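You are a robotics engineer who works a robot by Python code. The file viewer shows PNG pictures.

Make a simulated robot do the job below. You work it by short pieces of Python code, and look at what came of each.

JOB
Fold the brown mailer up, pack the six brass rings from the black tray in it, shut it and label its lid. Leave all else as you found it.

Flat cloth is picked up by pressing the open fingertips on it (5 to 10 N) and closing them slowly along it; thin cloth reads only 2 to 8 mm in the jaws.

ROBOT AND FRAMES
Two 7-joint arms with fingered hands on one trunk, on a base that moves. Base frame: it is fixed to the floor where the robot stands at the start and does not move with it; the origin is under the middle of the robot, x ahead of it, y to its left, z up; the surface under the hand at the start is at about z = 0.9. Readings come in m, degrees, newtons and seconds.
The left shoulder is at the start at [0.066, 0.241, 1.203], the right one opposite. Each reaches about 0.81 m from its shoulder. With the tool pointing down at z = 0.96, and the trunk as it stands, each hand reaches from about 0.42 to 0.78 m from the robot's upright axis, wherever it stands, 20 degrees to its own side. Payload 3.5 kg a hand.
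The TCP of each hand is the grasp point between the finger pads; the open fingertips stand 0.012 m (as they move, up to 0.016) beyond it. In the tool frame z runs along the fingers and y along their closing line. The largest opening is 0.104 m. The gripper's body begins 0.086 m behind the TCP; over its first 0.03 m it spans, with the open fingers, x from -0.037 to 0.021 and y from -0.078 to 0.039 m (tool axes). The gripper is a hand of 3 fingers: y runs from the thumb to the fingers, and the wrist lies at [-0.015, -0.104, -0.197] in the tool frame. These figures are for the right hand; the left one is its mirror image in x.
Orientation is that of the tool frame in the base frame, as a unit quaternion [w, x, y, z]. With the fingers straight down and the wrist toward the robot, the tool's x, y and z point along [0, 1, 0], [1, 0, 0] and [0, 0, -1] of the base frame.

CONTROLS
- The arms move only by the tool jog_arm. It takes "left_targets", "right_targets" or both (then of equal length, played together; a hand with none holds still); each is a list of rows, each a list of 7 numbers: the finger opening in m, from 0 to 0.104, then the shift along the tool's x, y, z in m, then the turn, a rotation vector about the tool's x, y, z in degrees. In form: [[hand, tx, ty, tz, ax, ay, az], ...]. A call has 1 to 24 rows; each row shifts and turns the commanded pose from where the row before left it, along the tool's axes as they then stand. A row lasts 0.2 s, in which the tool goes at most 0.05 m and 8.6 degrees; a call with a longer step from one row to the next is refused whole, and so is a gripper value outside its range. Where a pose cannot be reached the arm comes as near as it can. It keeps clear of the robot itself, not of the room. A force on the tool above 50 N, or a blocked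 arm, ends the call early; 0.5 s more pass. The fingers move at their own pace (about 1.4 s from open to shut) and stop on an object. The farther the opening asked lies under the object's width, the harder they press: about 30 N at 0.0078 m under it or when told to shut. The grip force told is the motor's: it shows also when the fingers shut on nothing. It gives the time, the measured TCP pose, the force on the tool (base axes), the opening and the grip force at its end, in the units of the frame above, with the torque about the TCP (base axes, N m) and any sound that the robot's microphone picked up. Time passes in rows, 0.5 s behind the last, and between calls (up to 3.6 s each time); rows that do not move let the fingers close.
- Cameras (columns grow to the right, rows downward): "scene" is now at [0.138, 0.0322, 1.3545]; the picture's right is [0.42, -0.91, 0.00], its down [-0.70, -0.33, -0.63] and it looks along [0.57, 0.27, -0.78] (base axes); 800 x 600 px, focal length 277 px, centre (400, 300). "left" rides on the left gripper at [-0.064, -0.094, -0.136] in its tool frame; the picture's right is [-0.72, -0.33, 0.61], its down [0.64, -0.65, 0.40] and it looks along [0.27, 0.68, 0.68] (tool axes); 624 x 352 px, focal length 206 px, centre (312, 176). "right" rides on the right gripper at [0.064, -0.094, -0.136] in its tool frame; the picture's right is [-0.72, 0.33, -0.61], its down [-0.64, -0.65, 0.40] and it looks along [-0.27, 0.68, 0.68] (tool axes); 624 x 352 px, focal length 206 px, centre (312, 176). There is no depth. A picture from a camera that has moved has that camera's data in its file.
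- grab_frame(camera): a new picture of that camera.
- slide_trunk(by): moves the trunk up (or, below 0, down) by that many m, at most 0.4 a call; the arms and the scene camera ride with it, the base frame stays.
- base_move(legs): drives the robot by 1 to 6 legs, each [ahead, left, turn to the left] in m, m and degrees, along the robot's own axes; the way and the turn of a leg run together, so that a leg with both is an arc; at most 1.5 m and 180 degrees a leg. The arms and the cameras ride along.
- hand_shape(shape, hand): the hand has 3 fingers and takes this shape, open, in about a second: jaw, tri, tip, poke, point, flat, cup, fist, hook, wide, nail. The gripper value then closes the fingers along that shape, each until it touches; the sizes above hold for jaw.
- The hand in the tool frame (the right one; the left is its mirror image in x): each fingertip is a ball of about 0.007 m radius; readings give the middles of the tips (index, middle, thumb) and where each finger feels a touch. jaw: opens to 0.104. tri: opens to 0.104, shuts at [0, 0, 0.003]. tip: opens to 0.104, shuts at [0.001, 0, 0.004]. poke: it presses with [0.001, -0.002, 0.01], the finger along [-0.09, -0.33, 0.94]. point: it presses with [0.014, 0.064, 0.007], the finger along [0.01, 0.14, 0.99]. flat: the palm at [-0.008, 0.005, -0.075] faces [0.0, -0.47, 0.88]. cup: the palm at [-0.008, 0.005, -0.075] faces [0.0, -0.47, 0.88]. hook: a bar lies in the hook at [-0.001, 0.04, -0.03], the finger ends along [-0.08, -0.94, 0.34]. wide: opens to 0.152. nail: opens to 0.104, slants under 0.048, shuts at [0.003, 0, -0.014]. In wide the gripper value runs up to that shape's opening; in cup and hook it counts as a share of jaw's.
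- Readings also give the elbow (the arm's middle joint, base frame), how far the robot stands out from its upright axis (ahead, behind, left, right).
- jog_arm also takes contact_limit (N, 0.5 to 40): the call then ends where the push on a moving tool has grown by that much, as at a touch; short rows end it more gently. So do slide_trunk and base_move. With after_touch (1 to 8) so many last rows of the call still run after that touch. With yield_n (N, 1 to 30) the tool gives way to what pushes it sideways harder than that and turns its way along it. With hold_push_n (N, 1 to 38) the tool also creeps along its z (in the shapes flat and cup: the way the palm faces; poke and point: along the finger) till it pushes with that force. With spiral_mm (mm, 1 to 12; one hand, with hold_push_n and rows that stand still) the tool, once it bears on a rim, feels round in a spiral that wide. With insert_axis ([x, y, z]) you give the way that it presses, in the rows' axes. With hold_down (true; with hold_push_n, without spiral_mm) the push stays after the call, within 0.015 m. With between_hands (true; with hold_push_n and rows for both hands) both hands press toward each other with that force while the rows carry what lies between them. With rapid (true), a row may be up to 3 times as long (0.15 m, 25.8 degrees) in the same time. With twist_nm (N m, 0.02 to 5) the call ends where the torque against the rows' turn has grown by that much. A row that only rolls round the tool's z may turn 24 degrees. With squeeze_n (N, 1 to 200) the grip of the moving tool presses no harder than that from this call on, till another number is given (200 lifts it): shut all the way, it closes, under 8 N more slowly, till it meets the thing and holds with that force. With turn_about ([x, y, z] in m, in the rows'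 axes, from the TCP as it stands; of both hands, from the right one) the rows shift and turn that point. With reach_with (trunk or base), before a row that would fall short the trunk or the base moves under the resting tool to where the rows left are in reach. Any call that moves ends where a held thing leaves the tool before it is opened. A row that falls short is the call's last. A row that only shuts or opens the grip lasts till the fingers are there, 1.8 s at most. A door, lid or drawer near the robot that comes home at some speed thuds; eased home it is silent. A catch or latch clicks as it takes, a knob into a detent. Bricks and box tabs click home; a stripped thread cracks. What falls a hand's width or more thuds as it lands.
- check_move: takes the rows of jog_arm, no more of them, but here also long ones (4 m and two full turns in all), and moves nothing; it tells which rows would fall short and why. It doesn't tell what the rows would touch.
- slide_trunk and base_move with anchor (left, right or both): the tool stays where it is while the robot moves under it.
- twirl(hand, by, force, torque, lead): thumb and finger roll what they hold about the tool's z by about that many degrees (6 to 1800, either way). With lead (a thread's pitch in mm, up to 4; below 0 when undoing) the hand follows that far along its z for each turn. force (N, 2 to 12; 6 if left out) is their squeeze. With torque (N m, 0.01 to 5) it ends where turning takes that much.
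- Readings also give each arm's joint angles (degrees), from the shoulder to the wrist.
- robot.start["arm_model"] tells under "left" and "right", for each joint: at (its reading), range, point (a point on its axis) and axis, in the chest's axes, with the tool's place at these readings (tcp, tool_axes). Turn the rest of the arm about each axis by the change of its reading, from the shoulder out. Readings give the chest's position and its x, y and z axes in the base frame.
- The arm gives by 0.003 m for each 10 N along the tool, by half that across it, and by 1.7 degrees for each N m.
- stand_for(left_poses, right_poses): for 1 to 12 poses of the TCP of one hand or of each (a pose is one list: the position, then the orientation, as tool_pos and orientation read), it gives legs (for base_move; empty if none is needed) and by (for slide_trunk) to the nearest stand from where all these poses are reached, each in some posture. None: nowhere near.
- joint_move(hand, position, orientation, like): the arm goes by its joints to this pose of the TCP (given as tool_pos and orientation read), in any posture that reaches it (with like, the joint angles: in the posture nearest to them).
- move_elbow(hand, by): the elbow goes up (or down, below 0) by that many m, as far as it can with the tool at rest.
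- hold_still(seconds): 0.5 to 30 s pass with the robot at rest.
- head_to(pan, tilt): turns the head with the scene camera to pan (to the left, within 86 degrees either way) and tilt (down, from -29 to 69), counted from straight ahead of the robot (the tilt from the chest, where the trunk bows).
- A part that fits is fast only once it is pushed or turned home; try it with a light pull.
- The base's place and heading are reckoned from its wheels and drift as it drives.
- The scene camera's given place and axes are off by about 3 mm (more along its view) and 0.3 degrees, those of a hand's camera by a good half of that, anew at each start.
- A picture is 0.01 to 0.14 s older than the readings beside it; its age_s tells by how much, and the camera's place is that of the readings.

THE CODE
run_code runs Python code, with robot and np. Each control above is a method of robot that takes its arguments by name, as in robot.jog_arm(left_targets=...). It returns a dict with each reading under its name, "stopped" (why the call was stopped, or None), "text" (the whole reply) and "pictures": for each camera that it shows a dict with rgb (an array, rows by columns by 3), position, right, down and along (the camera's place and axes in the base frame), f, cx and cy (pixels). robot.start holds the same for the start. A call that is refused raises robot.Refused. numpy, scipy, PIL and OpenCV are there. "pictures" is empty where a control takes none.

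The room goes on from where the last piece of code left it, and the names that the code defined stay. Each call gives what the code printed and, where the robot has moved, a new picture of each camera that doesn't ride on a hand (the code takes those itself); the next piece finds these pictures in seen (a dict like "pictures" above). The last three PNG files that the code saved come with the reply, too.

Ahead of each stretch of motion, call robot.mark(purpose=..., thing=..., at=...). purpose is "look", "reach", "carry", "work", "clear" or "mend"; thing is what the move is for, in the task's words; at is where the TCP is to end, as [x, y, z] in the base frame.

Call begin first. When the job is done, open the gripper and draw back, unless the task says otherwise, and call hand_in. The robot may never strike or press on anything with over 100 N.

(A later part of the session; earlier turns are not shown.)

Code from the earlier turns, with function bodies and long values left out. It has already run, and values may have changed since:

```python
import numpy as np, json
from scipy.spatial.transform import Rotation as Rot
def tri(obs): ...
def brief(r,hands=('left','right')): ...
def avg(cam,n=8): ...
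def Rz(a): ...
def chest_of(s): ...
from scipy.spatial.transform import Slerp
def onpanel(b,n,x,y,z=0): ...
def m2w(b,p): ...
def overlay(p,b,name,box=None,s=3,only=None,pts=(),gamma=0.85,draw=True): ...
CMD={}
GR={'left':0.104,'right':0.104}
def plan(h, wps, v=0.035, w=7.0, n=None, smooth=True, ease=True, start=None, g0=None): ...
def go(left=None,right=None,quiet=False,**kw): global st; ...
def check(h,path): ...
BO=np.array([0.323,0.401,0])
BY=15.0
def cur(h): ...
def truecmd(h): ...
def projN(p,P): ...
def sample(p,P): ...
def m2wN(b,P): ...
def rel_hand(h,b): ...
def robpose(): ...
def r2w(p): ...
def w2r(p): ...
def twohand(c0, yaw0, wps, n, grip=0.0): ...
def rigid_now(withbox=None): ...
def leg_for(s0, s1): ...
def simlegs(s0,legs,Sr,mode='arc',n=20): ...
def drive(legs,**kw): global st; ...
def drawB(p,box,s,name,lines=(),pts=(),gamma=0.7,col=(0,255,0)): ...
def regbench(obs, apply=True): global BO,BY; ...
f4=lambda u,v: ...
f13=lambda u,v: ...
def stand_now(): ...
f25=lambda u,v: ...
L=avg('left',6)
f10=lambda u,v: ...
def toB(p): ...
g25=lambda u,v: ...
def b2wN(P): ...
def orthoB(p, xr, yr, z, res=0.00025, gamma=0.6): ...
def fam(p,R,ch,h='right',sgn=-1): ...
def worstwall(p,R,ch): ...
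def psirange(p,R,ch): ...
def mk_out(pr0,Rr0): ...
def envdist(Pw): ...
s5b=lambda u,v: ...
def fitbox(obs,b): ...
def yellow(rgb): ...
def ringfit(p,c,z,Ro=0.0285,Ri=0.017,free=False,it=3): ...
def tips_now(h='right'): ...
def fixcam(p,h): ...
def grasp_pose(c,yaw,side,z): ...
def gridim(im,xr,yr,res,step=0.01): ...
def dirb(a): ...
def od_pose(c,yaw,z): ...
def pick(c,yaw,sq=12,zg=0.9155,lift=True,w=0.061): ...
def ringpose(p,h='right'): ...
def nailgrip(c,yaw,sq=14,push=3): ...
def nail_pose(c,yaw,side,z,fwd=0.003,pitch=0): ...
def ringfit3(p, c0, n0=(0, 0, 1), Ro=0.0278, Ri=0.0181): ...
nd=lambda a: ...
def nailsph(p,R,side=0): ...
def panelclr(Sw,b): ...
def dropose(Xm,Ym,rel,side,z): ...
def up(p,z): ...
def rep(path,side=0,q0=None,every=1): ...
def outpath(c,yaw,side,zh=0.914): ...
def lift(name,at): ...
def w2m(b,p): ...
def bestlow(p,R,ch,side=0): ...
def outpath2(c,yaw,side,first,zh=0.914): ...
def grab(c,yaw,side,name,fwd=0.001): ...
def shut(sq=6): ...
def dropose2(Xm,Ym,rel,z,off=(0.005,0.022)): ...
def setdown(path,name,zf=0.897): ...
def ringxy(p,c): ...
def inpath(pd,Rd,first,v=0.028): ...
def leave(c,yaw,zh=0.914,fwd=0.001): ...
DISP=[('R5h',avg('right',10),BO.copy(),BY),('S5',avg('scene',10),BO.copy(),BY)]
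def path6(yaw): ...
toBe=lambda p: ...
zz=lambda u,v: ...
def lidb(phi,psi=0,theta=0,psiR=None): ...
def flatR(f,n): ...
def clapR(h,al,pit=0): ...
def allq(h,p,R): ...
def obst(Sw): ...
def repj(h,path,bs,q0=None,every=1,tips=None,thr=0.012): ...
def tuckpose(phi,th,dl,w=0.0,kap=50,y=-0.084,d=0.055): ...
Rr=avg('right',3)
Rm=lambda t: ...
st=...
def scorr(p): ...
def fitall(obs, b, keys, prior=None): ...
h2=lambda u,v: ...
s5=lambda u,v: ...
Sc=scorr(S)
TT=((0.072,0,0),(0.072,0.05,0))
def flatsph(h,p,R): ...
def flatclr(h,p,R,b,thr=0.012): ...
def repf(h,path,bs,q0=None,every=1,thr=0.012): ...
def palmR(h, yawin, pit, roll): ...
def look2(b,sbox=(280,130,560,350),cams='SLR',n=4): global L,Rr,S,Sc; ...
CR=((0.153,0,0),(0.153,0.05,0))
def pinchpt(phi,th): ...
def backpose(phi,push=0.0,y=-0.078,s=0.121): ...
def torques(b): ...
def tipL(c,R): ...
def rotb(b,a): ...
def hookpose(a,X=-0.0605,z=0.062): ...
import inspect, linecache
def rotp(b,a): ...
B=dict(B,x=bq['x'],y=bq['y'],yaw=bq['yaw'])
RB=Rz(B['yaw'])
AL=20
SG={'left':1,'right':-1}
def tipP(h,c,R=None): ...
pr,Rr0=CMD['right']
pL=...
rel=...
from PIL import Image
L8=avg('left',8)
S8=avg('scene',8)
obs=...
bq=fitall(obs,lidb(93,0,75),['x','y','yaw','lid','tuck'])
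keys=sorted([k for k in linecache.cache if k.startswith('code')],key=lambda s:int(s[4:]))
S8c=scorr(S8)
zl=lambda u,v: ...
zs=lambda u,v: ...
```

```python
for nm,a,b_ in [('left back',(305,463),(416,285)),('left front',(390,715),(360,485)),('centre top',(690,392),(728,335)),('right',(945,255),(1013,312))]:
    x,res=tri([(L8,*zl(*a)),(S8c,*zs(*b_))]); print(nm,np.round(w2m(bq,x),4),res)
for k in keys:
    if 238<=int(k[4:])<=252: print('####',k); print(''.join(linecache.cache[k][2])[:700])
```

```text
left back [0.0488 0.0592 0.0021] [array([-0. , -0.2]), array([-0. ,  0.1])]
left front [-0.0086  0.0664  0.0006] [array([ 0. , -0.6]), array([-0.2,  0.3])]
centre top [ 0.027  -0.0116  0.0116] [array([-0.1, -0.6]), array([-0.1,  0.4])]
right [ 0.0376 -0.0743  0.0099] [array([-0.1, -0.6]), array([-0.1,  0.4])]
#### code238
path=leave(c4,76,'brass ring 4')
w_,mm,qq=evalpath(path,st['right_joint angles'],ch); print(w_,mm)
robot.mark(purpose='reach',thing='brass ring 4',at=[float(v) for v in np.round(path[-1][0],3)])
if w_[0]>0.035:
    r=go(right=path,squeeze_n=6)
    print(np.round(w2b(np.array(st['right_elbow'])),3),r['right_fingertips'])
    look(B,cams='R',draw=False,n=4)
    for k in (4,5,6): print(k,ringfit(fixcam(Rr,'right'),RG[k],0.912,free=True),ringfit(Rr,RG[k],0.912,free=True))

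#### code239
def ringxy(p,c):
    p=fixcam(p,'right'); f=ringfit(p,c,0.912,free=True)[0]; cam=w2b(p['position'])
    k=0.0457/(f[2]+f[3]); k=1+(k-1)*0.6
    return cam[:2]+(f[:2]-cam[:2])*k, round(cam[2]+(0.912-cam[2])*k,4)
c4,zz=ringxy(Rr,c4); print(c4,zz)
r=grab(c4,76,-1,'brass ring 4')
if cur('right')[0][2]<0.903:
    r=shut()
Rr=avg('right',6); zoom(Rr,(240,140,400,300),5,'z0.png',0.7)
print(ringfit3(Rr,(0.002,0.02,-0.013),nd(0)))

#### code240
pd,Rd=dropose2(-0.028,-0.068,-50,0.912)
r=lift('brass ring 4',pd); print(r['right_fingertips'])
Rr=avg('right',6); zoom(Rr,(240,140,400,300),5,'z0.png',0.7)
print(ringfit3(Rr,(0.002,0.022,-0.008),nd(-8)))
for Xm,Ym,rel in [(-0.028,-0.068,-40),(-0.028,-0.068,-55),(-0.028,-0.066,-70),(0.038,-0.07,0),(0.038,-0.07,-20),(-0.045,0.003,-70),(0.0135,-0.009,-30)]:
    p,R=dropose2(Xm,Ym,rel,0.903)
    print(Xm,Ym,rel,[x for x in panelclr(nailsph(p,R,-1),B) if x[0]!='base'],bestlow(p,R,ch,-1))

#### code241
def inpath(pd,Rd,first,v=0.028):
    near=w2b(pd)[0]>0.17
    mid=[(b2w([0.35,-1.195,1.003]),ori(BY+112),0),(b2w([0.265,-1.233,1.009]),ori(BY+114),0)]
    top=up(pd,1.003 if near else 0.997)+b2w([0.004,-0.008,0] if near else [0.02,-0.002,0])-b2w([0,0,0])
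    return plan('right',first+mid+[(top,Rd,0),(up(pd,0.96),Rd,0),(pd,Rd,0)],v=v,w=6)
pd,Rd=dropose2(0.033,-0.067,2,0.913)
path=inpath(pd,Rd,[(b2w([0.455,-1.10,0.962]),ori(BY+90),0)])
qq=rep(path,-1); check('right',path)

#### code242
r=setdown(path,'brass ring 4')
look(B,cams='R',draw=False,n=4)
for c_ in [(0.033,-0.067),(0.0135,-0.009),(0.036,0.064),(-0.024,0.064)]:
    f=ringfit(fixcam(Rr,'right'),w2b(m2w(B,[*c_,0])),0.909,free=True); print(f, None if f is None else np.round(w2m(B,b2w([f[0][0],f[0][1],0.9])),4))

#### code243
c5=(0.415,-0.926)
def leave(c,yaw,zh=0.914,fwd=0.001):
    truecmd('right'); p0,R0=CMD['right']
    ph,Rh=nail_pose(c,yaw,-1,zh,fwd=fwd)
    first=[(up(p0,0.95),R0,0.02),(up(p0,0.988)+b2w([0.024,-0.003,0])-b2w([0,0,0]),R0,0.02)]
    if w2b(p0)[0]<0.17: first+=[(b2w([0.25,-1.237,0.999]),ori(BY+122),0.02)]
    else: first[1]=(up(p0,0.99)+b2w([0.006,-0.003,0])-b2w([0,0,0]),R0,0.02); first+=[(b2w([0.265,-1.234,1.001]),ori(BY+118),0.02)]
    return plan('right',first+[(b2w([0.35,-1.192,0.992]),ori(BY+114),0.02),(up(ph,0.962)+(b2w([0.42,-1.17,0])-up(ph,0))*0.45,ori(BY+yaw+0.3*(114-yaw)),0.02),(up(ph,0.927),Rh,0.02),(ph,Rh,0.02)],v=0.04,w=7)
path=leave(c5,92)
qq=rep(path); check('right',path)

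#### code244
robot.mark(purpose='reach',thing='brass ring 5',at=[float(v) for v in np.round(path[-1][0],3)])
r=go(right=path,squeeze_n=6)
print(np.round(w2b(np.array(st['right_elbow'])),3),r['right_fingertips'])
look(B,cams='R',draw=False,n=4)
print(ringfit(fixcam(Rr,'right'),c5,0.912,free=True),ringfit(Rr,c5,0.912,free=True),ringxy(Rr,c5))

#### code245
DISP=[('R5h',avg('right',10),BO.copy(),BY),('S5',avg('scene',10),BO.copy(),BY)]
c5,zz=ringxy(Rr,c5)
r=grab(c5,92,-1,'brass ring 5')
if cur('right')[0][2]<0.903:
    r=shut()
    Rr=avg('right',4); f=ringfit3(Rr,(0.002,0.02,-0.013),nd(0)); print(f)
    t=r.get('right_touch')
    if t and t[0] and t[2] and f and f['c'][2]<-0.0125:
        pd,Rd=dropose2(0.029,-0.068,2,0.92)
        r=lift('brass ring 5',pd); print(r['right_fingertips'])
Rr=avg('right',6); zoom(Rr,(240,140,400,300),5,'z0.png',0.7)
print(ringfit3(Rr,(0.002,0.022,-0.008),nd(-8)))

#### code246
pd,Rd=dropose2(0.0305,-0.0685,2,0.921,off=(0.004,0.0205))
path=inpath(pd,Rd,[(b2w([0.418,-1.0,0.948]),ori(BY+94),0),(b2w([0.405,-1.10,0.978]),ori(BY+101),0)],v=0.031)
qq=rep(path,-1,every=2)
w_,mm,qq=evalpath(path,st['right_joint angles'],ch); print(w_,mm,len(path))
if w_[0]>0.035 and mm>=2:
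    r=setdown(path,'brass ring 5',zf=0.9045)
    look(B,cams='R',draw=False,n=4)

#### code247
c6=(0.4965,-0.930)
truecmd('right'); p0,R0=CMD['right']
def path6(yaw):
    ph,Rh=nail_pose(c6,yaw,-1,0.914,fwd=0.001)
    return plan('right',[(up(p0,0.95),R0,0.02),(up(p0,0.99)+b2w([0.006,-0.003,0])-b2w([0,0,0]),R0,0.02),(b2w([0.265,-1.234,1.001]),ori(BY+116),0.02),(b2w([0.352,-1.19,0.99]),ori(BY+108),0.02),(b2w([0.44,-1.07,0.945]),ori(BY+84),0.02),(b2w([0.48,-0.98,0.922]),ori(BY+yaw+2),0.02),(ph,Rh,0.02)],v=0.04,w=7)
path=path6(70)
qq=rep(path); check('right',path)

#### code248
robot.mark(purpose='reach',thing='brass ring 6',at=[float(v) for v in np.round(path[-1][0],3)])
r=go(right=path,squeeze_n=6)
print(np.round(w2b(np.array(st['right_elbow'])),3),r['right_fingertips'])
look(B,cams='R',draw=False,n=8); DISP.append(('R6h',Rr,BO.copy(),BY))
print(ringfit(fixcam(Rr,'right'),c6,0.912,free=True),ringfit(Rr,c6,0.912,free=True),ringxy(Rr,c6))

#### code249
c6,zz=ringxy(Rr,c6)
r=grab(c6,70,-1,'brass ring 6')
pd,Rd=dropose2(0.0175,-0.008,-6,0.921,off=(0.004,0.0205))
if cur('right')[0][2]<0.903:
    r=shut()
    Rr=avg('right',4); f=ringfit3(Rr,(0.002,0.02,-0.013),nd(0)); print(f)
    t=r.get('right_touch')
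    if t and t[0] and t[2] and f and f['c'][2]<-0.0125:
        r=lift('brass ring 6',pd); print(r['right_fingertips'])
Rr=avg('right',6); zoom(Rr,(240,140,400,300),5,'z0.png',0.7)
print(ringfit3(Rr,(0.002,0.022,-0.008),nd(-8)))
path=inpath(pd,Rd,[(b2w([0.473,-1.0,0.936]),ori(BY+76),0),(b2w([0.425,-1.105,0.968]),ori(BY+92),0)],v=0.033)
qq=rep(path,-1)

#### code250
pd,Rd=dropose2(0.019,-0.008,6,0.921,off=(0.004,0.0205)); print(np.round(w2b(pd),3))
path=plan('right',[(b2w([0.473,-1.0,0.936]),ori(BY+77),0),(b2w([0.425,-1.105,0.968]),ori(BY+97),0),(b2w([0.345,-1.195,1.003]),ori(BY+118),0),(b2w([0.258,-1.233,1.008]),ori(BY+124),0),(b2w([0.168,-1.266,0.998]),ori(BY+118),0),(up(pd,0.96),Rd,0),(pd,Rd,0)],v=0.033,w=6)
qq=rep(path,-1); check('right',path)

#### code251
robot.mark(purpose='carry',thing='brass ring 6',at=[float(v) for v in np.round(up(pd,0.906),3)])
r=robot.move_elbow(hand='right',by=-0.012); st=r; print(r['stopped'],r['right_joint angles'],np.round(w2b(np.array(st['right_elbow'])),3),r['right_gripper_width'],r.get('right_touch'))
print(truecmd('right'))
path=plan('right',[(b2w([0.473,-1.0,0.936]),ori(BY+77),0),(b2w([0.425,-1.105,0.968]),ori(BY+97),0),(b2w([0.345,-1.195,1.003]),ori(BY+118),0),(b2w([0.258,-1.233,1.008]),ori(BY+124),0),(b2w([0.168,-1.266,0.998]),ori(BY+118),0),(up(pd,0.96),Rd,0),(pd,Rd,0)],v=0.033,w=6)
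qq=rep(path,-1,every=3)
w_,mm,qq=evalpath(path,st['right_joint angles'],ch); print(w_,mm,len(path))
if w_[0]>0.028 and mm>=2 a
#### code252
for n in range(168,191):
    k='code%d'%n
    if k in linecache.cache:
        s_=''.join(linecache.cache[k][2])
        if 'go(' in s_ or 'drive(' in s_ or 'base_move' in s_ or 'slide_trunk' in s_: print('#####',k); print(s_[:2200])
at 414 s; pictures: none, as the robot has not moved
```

```python
B=dict(B,x=bq['x'],y=bq['y'],yaw=bq['yaw']); RB=Rz(B['yaw']); ch=chest_of(st)
RC={h:clapR(h,AL) for h in ('left','right')}
bq=lidb(93,0,75)
slR=Slerp([0,1],Rot.from_matrix([CMD['right'][1],RC['right']])); slL=Slerp([0,1],Rot.from_matrix([CMD['left'][1],RC['left']]))
preR=tipP('right',[0.098,-0.207,0.17]); preL=tipP('left',[0.098,0.207,0.17])
pR=plan('right',[(m2w(B,[0.012,-0.16,0.238]),slR(0.2).as_matrix(),0.095),(preR[0]+RB@np.array([-0.004,-0.004,0.02]),slR(0.68).as_matrix(),0.104),preR],v=0.035,w=8)
pL=plan('left',[tipP('left',[0.03,0.18,0.162],slL(0.55).as_matrix()),preL],n=len(pR))
repj('right',pR,bq,thr=0.02); repf('left',pL,bq,thr=0.02); check('left',pL); check('right',pR)
print(flatclr('right',preR[0],preR[1],bq,0.03))
```

```text
0 [ 0.023 -0.132  0.245] [34, 9, 3, 68, 119, -63, -78] 31 []
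1 [ 0.015 -0.152  0.241] [31, 12, 3, 72, 121, -61, -70] 34 []
2 [ 0.011 -0.163  0.236] [29, 14, 2, 74, 121, -57, -62] 36 []
3 [ 0.007 -0.169  0.23 ] [26, 16, 1, 77, 122, -53, -54] 38 []
4 [ 0.003 -0.175  0.223] [24, 18, 0, 79, 122, -50, -47] 40 []
5 [-0.001 -0.179  0.215] [22, 19, -2, 81, 122, -47, -39] 42 []
6 [-0.003 -0.181  0.207] [21, 21, -4, 82, 121, -44, -31] 42 []
7 [-0.004 -0.182  0.2  ] [20, 23, -6, 84, 120, -41, -22] 44 []
8 [-0.004 -0.182  0.194] [20, 25, -8, 85, 118, -38, -13] 45 []
9 [-0.003 -0.181  0.188] [20, 27, -10, 85, 116, -36, -3] 47 []
10 [-0.001 -0.18   0.183] [20, 29, -13, 86, 114, -34, 7] 50 ['fing-wR:18']
11 [ 0.    -0.178  0.181] [21, 31, -16, 86, 115, -32, 10] 49 ['fing-wR:17']
(0.11, 'bench') 32
0 [-0.017  0.127  0.146] [46, 51, -49, 117, 61, -59, 65] 26 [] chest 0.26
1 [-0.01   0.138  0.149] [42, 53, -45, 116, 64, -53, 62] 28 [] chest 0.248
2 [-0.003  0.149  0.153] [39, 54, -42, 113, 69, -48, 58] 30 [] chest 0.236
3 [0.006 0.158 0.156] [36, 54, -40, 111, 74, -42, 53] 33 [] chest 0.224
4 [0.015 0.168 0.158] [33, 54, -38, 108, 81, -38, 48] 36 [] chest 0.211
5 [0.025 0.176 0.161] [30, 52, -33, 104, 88, -36, 41] 39 [] chest 0.197
6 [0.035 0.184 0.163] [27, 49, -30, 100, 95, -35, 33] 43 [] chest 0.182
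7 [0.047 0.191 0.165] [26, 46, -27, 96, 103, -34, 26] 48 [] chest 0.166
8 [0.06  0.196 0.167] [25, 41, -23, 91, 108, -36, 19] 53 [] chest 0.149
9 [0.075 0.201 0.168] [25, 36, -19, 85, 112, -38, 14] 51 ['fing-wL:15'] chest 0.13
10 [0.091 0.205 0.17 ] [26, 31, -16, 79, 116, -40, 8] 48 ['fing-wL:18'] chest 0.111
11 [0.098 0.207 0.17 ] [26, 29, -14, 77, 117, -42, 6] 46 [] chest 0.102
check left every row is in reach
left fingertips at the last pose, as now bent (base frame): [[0.463, 0.357, 1.091], [0.476, 0.364, 1.069], [0.419, 0.368, 1.12]]
check right every row is in reach
right fingertips at the last pose, as now bent (base frame): [[0.537, -0.029, 1.088], [0.537, -0.029, 1.071], [0.443, -0.045, 1.084]]
['fing-wR:22']
at 414 s; pictures: scene
```

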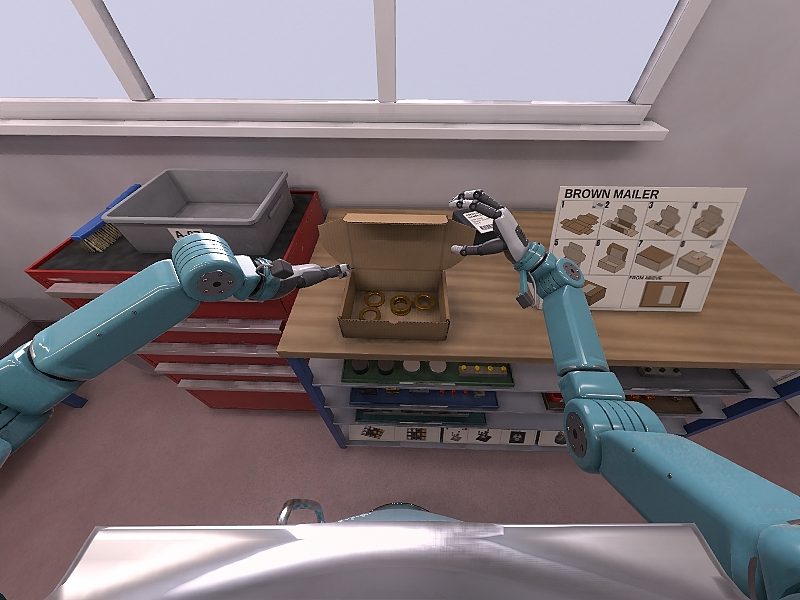

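```python
robot.mark(purpose='reach',thing='lid wings of the brown mailer',at=[float(x) for x in preR[0]])
r=go(left=pL,right=pR,quiet=True); print(r['stopped'])
if not r['stopped']:
    st=robot.hand_shape(shape='flat',hand='right'); GR['right']=0.104; print(truecmd('right'),truecmd('left'))
brief(st); print(st['left_fingertips'],st['right_fingertips'])
look2(bq,n=6)
Image.fromarray(np.uint8(Rr['rgb'])).resize((1248,704),Image.BICUBIC).save('z0.png')
```

```text
None
[-0.00182138  0.00171397  0.00078015] [-0.0008574  -0.00062243  0.0019802 ]
t 417.5 stopped None
  left [0.3884, 0.3013, 1.0788] [0.594, 0.378, 0.599, -0.382] F [0.3, -0.5, 0.7] w 0.0002 gf 0.0 q [28.1, 31.3, -18.4, 75.4, 122.2, -40.3, 4.2] elb [-0.0585, 0.3605, 1.0779]
  right [0.4929, -0.0409, 1.0817] [0.539, -0.465, -0.535, -0.455] F [0.0, 0.8, -0.5] w 0.0 gf 0.1 q [22.4, 36.5, -22.5, 88.0, 121.4, -25.8, 9.8] elb [0.1815, -0.401, 1.0777]
   stops so far : 1, the hardest at 50 N
[[-0.011, 0.0931, -0.0213], [0.0112, 0.1064, -0.0205], [-0.0398, 0.0571, -0.047]] [[0.0108, 0.0903, -0.0172], [-0.0098, 0.1024, -0.0171], [0.0477, 0.052, -0.046]]
at 418 s; pictures: scene, o1.png, o2.png, z0.png
```

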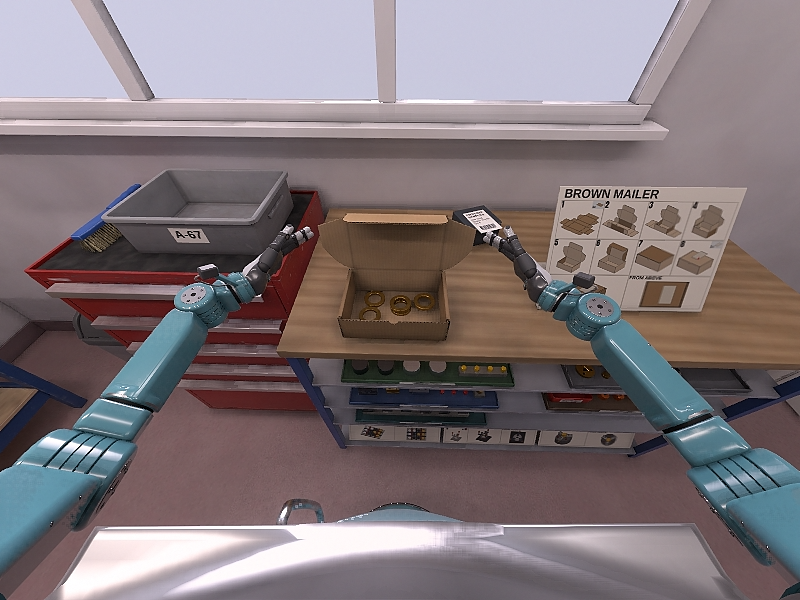

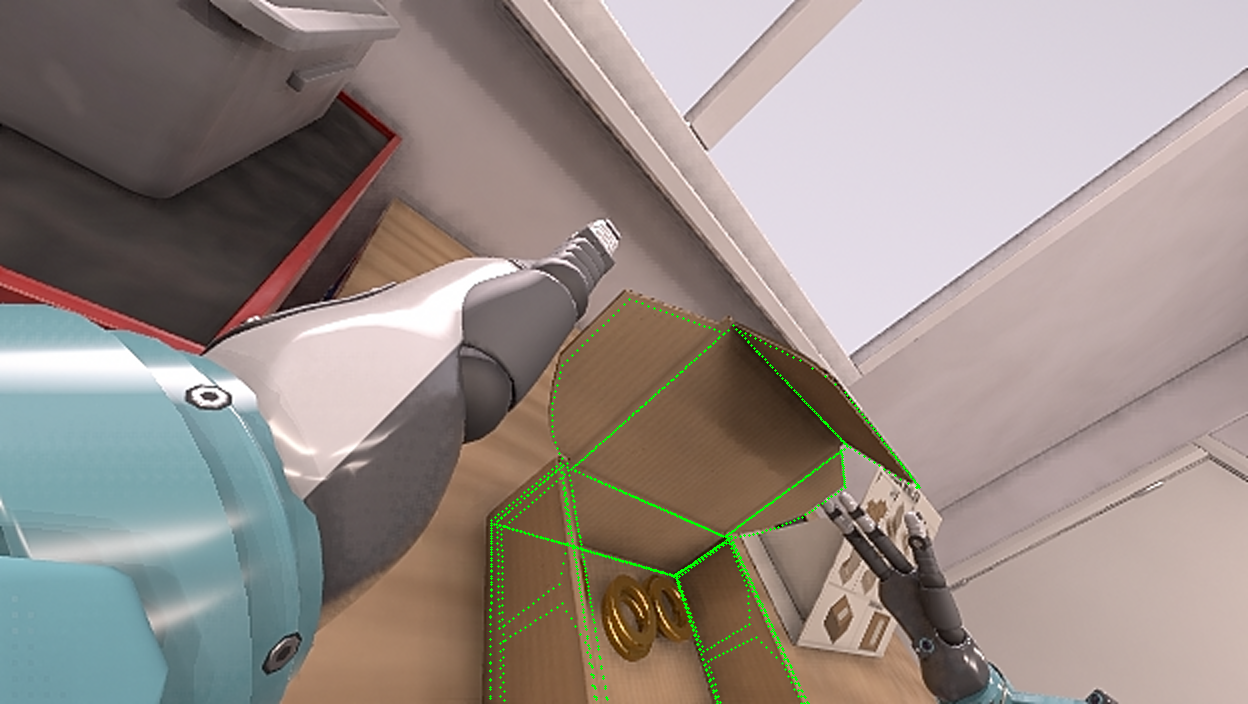

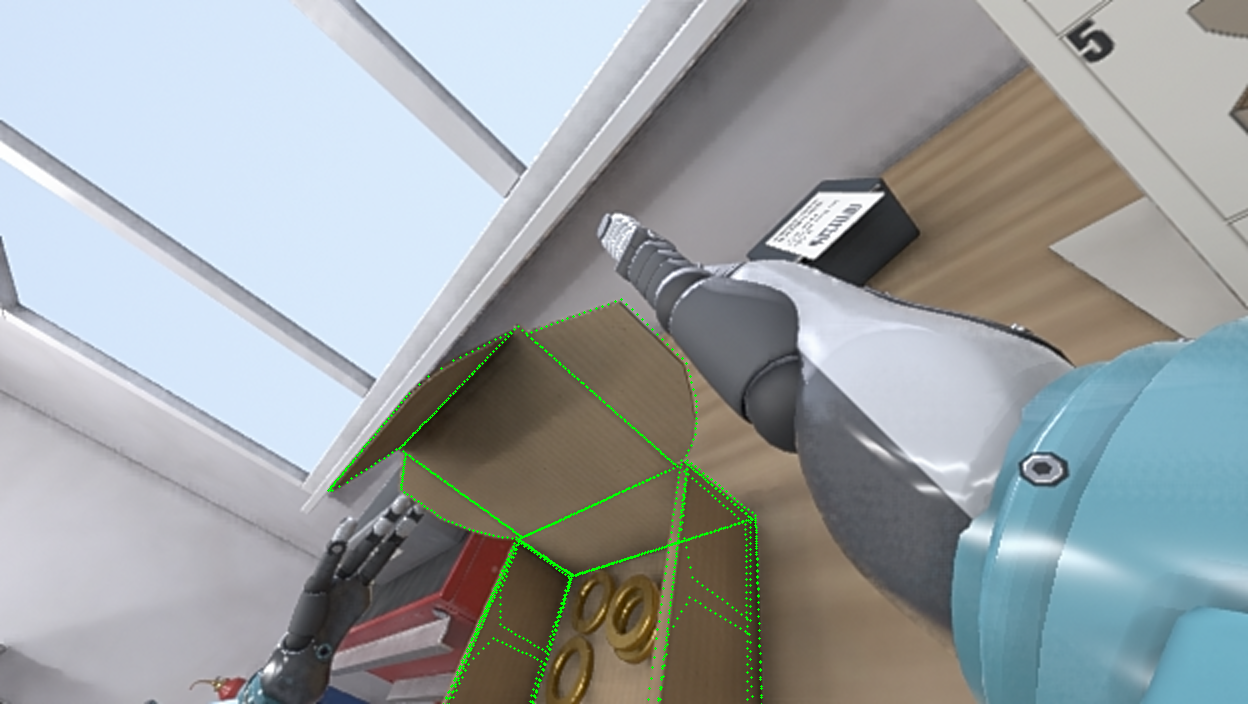

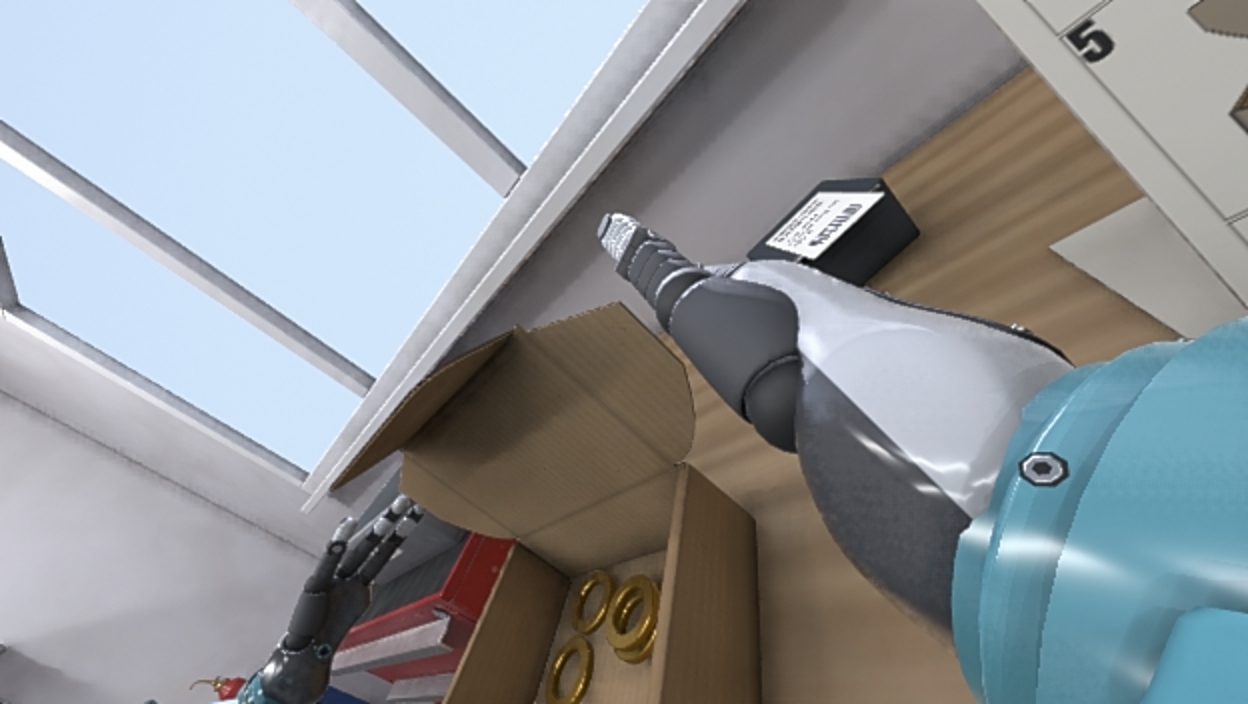

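```python
DISP.append(('Rclap',avg('right',12),BO.copy(),BY)); DISP.append(('Sclap',avg('scene',12),BO.copy(),BY))
L8=avg('left',10)
Image.fromarray(np.uint8(L8['rgb'])).crop((285,270,365,345)).resize((1120,1050),Image.BICUBIC).save('z0.png')
from PIL import ImageDraw
def drawpts(p,box,s,sets,fn,gam=1.0):
    a=(np.clip(p['rgb']/255.,0,1)**gam*255).astype(np.uint8)
    im=Image.fromarray(a).crop(box).resize(((box[2]-box[0])*s,(box[3]-box[1])*s),Image.BICUBIC); d=ImageDraw.Draw(im)
    for P_,col in sets:
        P_=np.atleast_2d(P_); uv=projN(p,P_[:,:3])
        for (u,v),x in zip(uv,P_):
            u=(u+0.5-box[0])*s; v=(v+0.5-box[1])*s
            rr=x[3]*p['f']/((x[:3]-p['position'])@p['along'])*s if len(x)>3 else 2
            d.ellipse([u-rr,v-rr,u+rr,v+rr],outline=col)
    im.save(fn)
sets=[]
for h in SG:
    p,R=cur(h); S_,N_=flatsph(h,p,R); sets.append((S_[N_=='fing'],(0,255,0))); sets.append((np.array(st[h+'_fingertips'])@R.T+p,(255,0,0)))
drawpts(scorr(DISP[-1][1]),(235,205,335,305),12,sets,'z1.png',0.8); drawpts(scorr(DISP[-1][1]),(455,205,555,305),12,sets,'z2.png',0.8)
```

```text
at 418 s; pictures: z0.png, z1.png, z2.png
```

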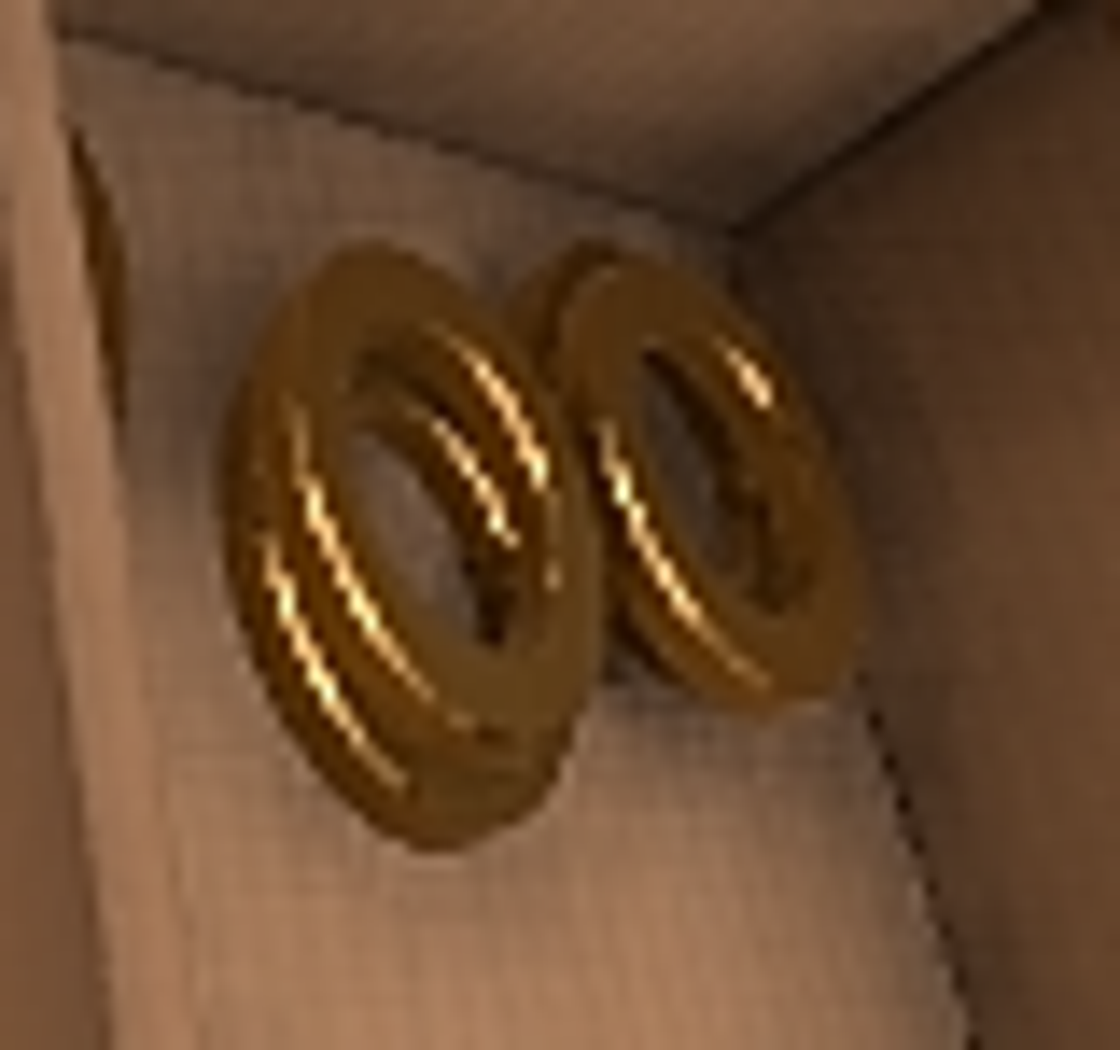

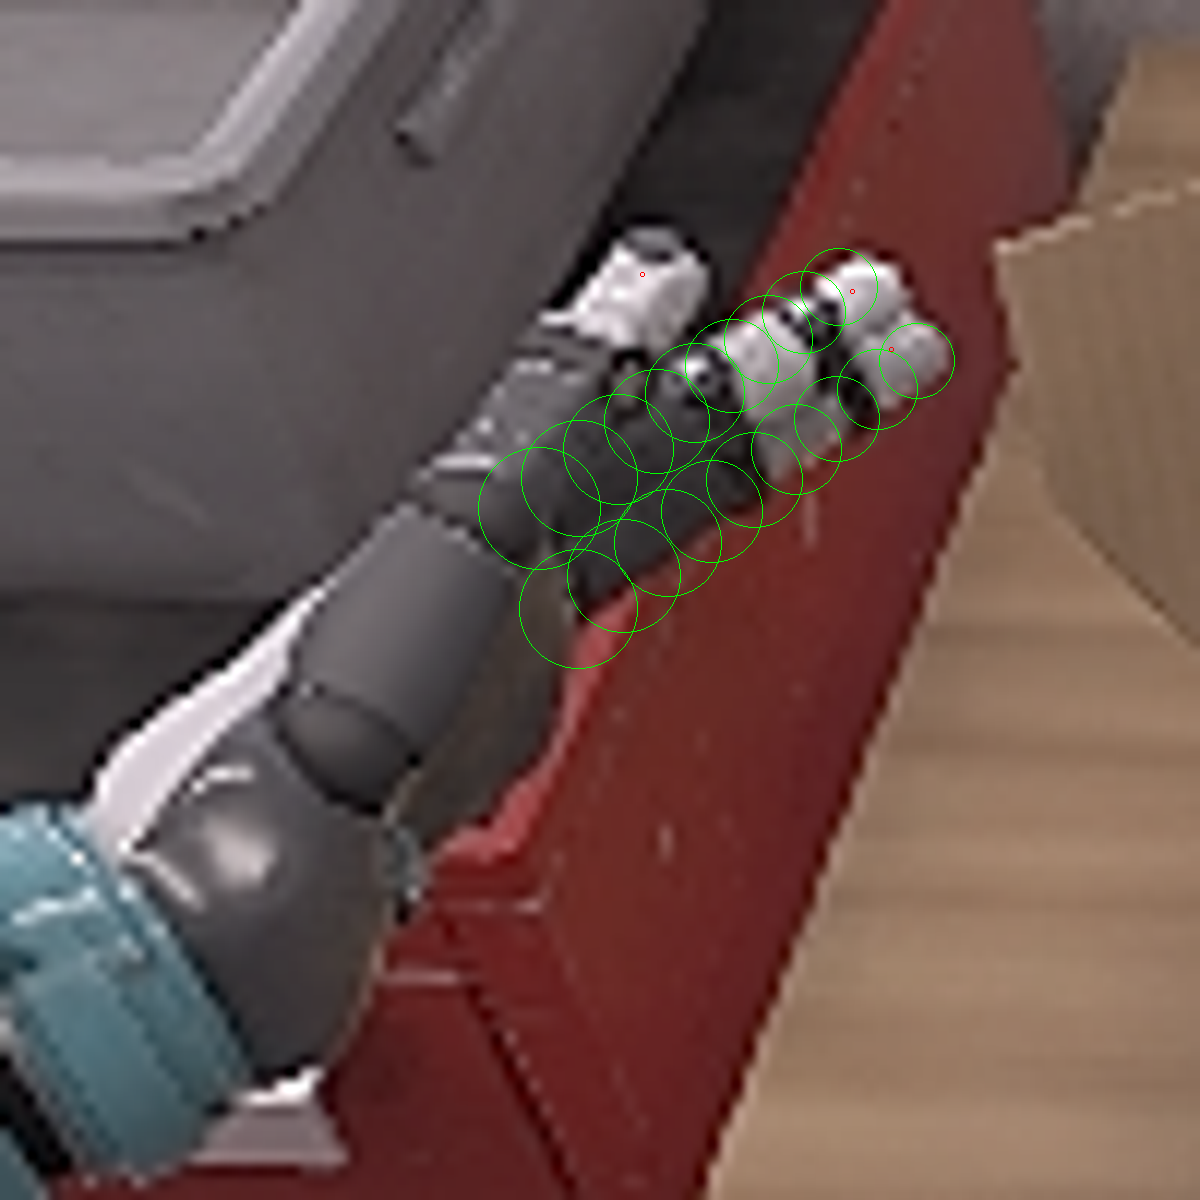

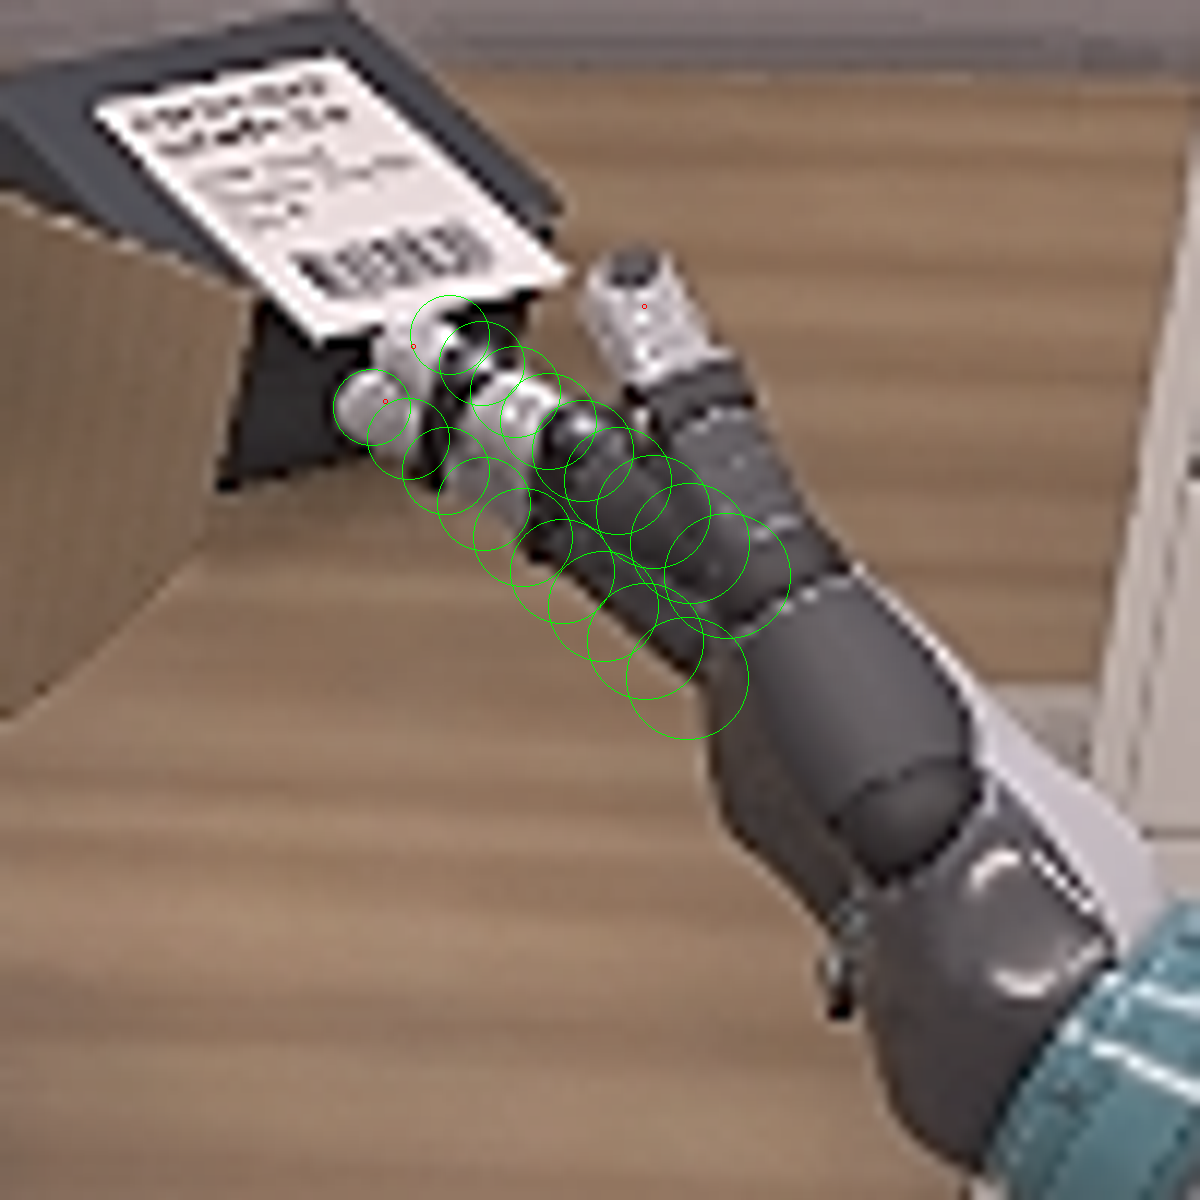

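```python
MT={'left':np.array([0.0115,0.1075,-0.0205]),'right':np.array([-0.0115,0.1075,-0.0205])}
uF=np.array([0,0.848,0.530]); nF=np.array([0,-0.530,0.848])
WN={'left':'wL','right':'wR'}
def wingpt(h,phi,psi,d,s,z=0): return onpanel(lidb(phi,psi,75),WN[h],d,-SG[h]*s,z)
def edgepose(h,phi,psi,py,px=0.001,l=0.038,s=0.092,pz=0):
    R=RC[h]; c=wingpt(h,phi,psi,0.069,s,-0.0014)+RB@np.array([-px,-SG[h]*py,-pz])
    return (c-R@(MT[h]-l*uF+0.0075*nF),R,0.104)
seq=[(93,0,-0.010,0),(92,1,-0.004,0),(90,3,0.000,0.0005),(87,6,0.003,0.001),(84,9,0.005,0.001)]
paths={}
for h in SG:
    e=[edgepose(h,*a) for a in seq]
    mid=(e[0][0]*0.6+CMD[h][0]*0.4+RB@np.array([0.003,SG[h]*0.003,0]),RC[h],0.104)
    m0=(CMD[h][0]*0.75+e[0][0]*0.25+RB@np.array([0.002,SG[h]*0.002,0]),RC[h],0.104)
    paths[h]=[m0,mid]+e
    repf(h,paths[h],[bq,bq]+[lidb(a[0],a[1],75) for a in seq]); check(h,paths[h])
```

```text
0 [0.106 0.2   0.17 ] [29, 30, -19, 75, 121, -39, 4] 42 [] chest 0.095
1 [0.114 0.19  0.171] [31, 29, -21, 74, 121, -38, 4] 42 [] chest 0.09
2 [0.118 0.174 0.171] [32, 28, -23, 74, 121, -36, 4] 43 ['fing-wL:2'] chest 0.087
3 [0.115 0.168 0.171] [31, 28, -23, 75, 120, -35, 5] 44 ['fing-wL:-3'] chest 0.089
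4 [0.109 0.164 0.171] [30, 28, -23, 77, 119, -34, 7] 45 ['fing-wL:-6'] chest 0.094
5 [0.1   0.161 0.171] [28, 28, -22, 80, 117, -33, 8] 46 ['fing-wL:-7'] chest 0.101
6 [0.092 0.158 0.17 ] [26, 29, -21, 83, 116, -32, 9] 48 ['fing-wL:-8'] chest 0.108
check left every row is in reach
left fingertips at the last pose, as now bent (base frame): [[0.469, 0.312, 1.091], [0.482, 0.317, 1.069], [0.425, 0.319, 1.12]]
0 [ 0.104 -0.2    0.172] [24, 34, -23, 85, 122, -27, 7] 41 [] bench 0.135
1 [ 0.112 -0.19   0.171] [26, 33, -25, 83, 123, -26, 6] 41 [] bench 0.134
2 [ 0.118 -0.174  0.171] [28, 32, -28, 82, 123, -24, 6] 41 ['fing-wR:2'] bench 0.134
3 [ 0.115 -0.168  0.171] [28, 32, -28, 83, 122, -23, 7] 42 ['fing-wR:-3'] bench 0.134
4 [ 0.109 -0.164  0.171] [27, 32, -28, 85, 120, -22, 9] 44 ['fing-wR:-6'] bench 0.134
5 [ 0.1   -0.161  0.171] [25, 32, -28, 88, 118, -21, 10] 46 ['fing-wR:-7'] bench 0.135
6 [ 0.092 -0.158  0.17 ] [24, 33, -27, 90, 116, -20, 12] 47 ['fing-wR:-8'] bench 0.135
check right every row is in reach
right fingertips at the last pose, as now bent (base frame): [[0.564, 0.002, 1.091], [0.576, 0.005, 1.07], [0.531, -0.031, 1.129]]
at 418 s; pictures: scene
```

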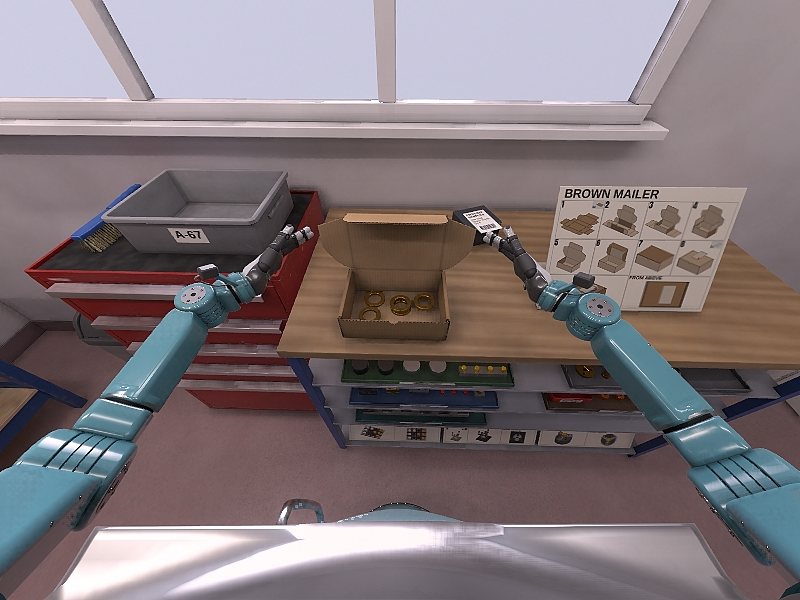

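```python
def facepose(h,phi,psi,py,px=0.0,d=0.031,s=0.089,R=None):
    R=RC[h] if R is None else R
    c=wingpt(h,phi,psi,d,s,-0.0014-0.0072)+RB@np.array([-px,-SG[h]*py,0])
    return (c-R@MT[h],R,0.104)
seq2=[(82,16,0.007),(81,28,0.006),(80,40,0.0045),(80,52,0.004),(79,64,0.004)]
seq3=[(78,75,0.005),(77,88,0.006),(74,98,0.006),(65,98,0.006),(55,98,0.006),(45,98,0.006),(36,98,0.006),(29,98,0.006)]
for h in SG:
    full=paths[h]+[edgepose(h,*a) for a in seq2]+[facepose(h,*a) for a in seq3]
    bsx=[bq,bq]+[lidb(a[0],a[1],75) for a in seq+seq2+seq3]
    repf(h,full,bsx); check(h,full)
```

```text
0 [0.106 0.2   0.17 ] [29, 30, -19, 75, 121, -39, 4] 42 [] chest 0.095
1 [0.114 0.19  0.171] [31, 29, -21, 74, 121, -38, 4] 42 [] chest 0.09
2 [0.118 0.174 0.171] [32, 28, -23, 74, 121, -36, 4] 43 ['fing-wL:2'] chest 0.087
3 [0.115 0.168 0.171] [31, 28, -23, 75, 120, -35, 5] 44 ['fing-wL:-3'] chest 0.089
4 [0.109 0.164 0.171] [30, 28, -23, 77, 119, -34, 7] 45 ['fing-wL:-6'] chest 0.094
5 [0.1   0.161 0.171] [28, 28, -22, 80, 117, -33, 8] 46 ['fing-wL:-7'] chest 0.101
6 [0.092 0.158 0.17 ] [26, 29, -21, 83, 116, -32, 9] 48 ['fing-wL:-8'] chest 0.108
7 [0.081 0.155 0.168] [23, 29, -21, 86, 114, -32, 10] 49 ['fing-wL:-9'] chest 0.116
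8 [0.066 0.15  0.165] [20, 29, -20, 89, 113, -31, 12] 51 ['fing-wL:-9'] chest 0.128
9 [0.052 0.144 0.162] [18, 29, -20, 93, 111, -29, 13] 51 ['fing-wL:-9'] bench 0.136
10 [0.042 0.134 0.161] [16, 29, -20, 95, 109, -28, 14] 48 ['fing-wL:-10'] bench 0.138
11 [0.033 0.122 0.158] [14, 29, -21, 97, 107, -25, 15] 46 ['fing-wL:-10'] bench 0.139
12 [0.028 0.115 0.161] [14, 29, -22, 99, 105, -24, 18] 44 ['fing-wL:-8'] bench 0.144
13 [0.024 0.107 0.159] [14, 29, -23, 100, 103, -23, 19] 43 ['fing-wL:-8'] bench 0.145
14 [0.019 0.102 0.156] [13, 29, -24, 101, 103, -22, 19] 43 ['fing-wL:-6'] bench 0.145
15 [0.008 0.102 0.147] [10, 29, -23, 102, 105, -22, 15] 42 ['fing-wL:-6', 'thumb-tuck:10'] bench 0.143
16 [-0.003  0.102  0.134] [7, 27, -21, 102, 106, -24, 11] 42 ['fing-wL:-6', 'thumb-tuck:9'] bench 0.14
17 [-0.011  0.102  0.12 ] [4, 24, -18, 101, 107, -26, 7] 43 ['fing-wL:-6', 'thumb-tuck:12'] bench 0.135
18 [-0.017  0.102  0.106] [3, 22, -16, 99, 108, -29, 3] 44 ['fing-wL:-6'] bench 0.13
19 [-0.019  0.102  0.095] [2, 19, -14, 97, 108, -31, 0] 42 ['fing-front:11', 'fing-lid:10', 'fing-wL:-7', 'fing-oL:4', 'fing-lL:4', 'fing-iL:5'] bench 0.126
check left every row is in reach
left fingertips at the last pose, as now bent (base frame): [[0.381, 0.224, 1.015], [0.394, 0.229, 0.993], [0.337, 0.232, 1.044]]
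0 [ 0.104 -0.2    0.172] [24, 34, -23, 85, 122, -27, 7] 41 [] bench 0.135
1 [ 0.112 -0.19   0.171] [26, 33, -25, 83, 123, -26, 6] 41 [] bench 0.134
2 [ 0.118 -0.174  0.171] [28, 32, -28, 82, 123, -24, 6] 41 ['fing-wR:2'] bench 0.134
3 [ 0.115 -0.168  0.171] [28, 32, -28, 83, 122, -23, 7] 42 ['fing-wR:-3'] bench 0.134
4 [ 0.109 -0.164  0.171] [27, 32, -28, 85, 120, -22, 9] 44 ['fing-wR:-6'] bench 0.134
5 [ 0.1   -0.161  0.171] [25, 32, -28, 88, 118, -21, 10] 46 ['fing-wR:-7'] bench 0.135
6 [ 0.092 -0.158  0.17 ] [24, 33, -27, 90, 116, -20, 12] 47 ['fing-wR:-8'] bench 0.135
7 [ 0.081 -0.155  0.168] [21, 33, -27, 93, 114, -19, 13] 49 ['fing-wR:-9'] bench 0.135
8 [ 0.066 -0.15   0.165] [19, 33, -26, 96, 112, -18, 15] 48 ['fing-wR:-9'] bench 0.136
9 [ 0.052 -0.144  0.162] [16, 33, -26, 99, 109, -17, 17] 45 ['fing-wR:-9'] bench 0.138
10 [ 0.042 -0.134  0.161] [15, 33, -27, 101, 106, -15, 19] 43 ['fing-wR:-10'] bench 0.141
11 [ 0.033 -0.122  0.158] [14, 33, -29, 103, 102, -12, 23] 41 ['fing-wR:-10'] bench 0.142
12 [ 0.028 -0.115  0.161] [16, 35, -33, 104, 99, -9, 27] 40 ['fing-wR:-8'] bench 0.147
13 [ 0.024 -0.107  0.159] [17, 37, -37, 105, 98, -5, 30] 39 ['fing-wR:-8'] bench 0.148
14 [ 0.019 -0.102  0.156] [17, 37, -38, 105, 93, -4, 34] 38 ['fing-wR:-6'] bench 0.148
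15 [ 0.008 -0.102  0.147] [12, 33, -33, 106, 96, -8, 27] 38 ['fing-wR:-6', 'thumb-tuck:10'] bench 0.147
16 [-0.003 -0.102  0.134] [7, 29, -28, 106, 99, -12, 19] 38 ['fing-wR:-6', 'thumb-tuck:9'] bench 0.144
17 [-0.011 -0.102  0.12 ] [3, 24, -23, 104, 101, -16, 12] 39 ['fing-wR:-6', 'thumb-tuck:12'] bench 0.14
18 [-0.017 -0.102  0.106] [1, 22, -21, 103, 105, -19, 5] 41 ['fing-wR:-6'] bench 0.135
19 [-0.019 -0.102  0.095] [-1, 20, -19, 101, 107, -21, 0] 42 ['fing-front:11', 'fing-lid:10', 'fing-wR:-7', 'fing-oR:4', 'fing-lR:4', 'fing-iR:5'] bench 0.131
check right every row is in reach
right fingertips at the last pose, as now bent (base frame): [[0.441, 0.022, 1.016], [0.453, 0.025, 0.995], [0.408, -0.012, 1.053]]
at 418 s; pictures: scene
```

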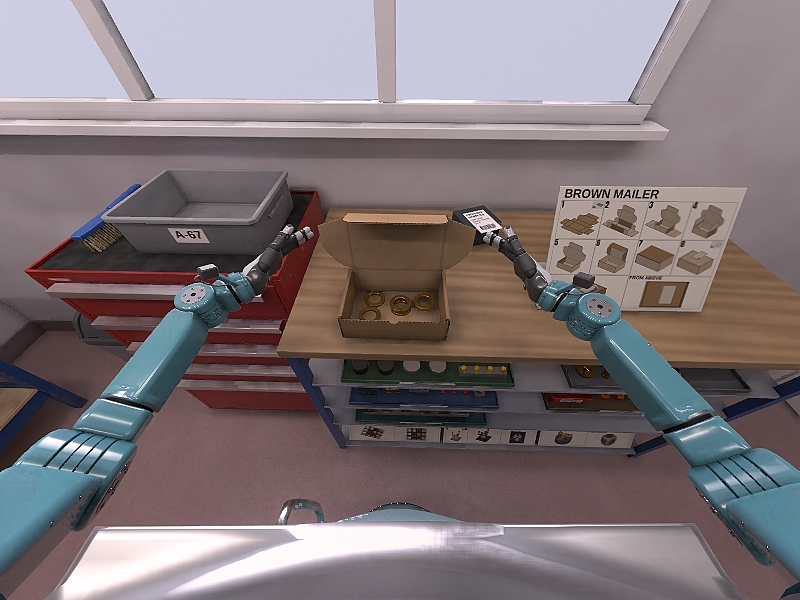

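```python
robot.mark(purpose='work',thing='lid wings of the brown mailer',at=[float(x) for x in paths['right'][-1][0]])
r=go(left=paths['left'],right=paths['right'])
def rep2():
    for h in SG:
        p,R=cur(h); F=-np.array(st.get(h+'_mean force',st[h+'_wrist_force']))
        print(h,'pushes',np.round(RB.T@F,1),'touch',[np.round(w2m(B,p+R@np.array(t)),4).tolist() if t else None for t in st.get(h+'_touch',[])],'tips',st[h+'_fingertips'][:2])
rep2()
look2(lidb(84,9,75))
```

```text
t 419.5 stopped None
  left [0.3949, 0.2531, 1.0795] [0.6, 0.376, 0.599, -0.373] F [0.6, 2.4, -0.3] w 0.096 gf 0.2 q [26.2, 29.9, -23.2, 82.7, 118.7, -30.8, 7.5] elb [-0.0613, 0.3487, 1.069]
  right [0.4737, 0.0017, 1.0803] [-0.536, 0.461, 0.539, 0.458] F [0.4, -3.6, 1.9] w 0.0 gf 0.0 q [24.1, 34.5, -29.0, 90.5, 118.7, -18.7, 10.9] elb [0.1885, -0.388, 1.0731]
   left_touch : [[-0.012, 0.0799, -0.0366], [0.0115, 0.0808, -0.0368], None]
   right_touch : [[0.0127, 0.071, -0.0362], None, None]
   left joints allow a turn about the tool's z of : [60.0, -120.0]
   right joints allow a turn about the tool's z of : [140.0, -70.0]
   stops so far : 1, the hardest at 50 N
   err mm left [ 0.4  1.1 -1. ] 0.5
   err mm right [ 1.4 -3.5 -0.2] 0.6
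left pushes [-1.3 -2.1  0.3] touch [[0.0682, 0.1783, 0.1919], [0.0692, 0.1787, 0.1684], None] tips [[-0.0123, 0.0959, -0.0263], [0.0111, 0.1068, -0.0207]]
right pushes [ 0.7  3.6 -1.9] touch [[0.0591, -0.1794, 0.1932], None, None] tips [[0.0122, 0.0974, -0.025], [-0.0103, 0.1056, -0.02]]
at 419 s; pictures: scene, o0.png, o1.png, o2.png
```

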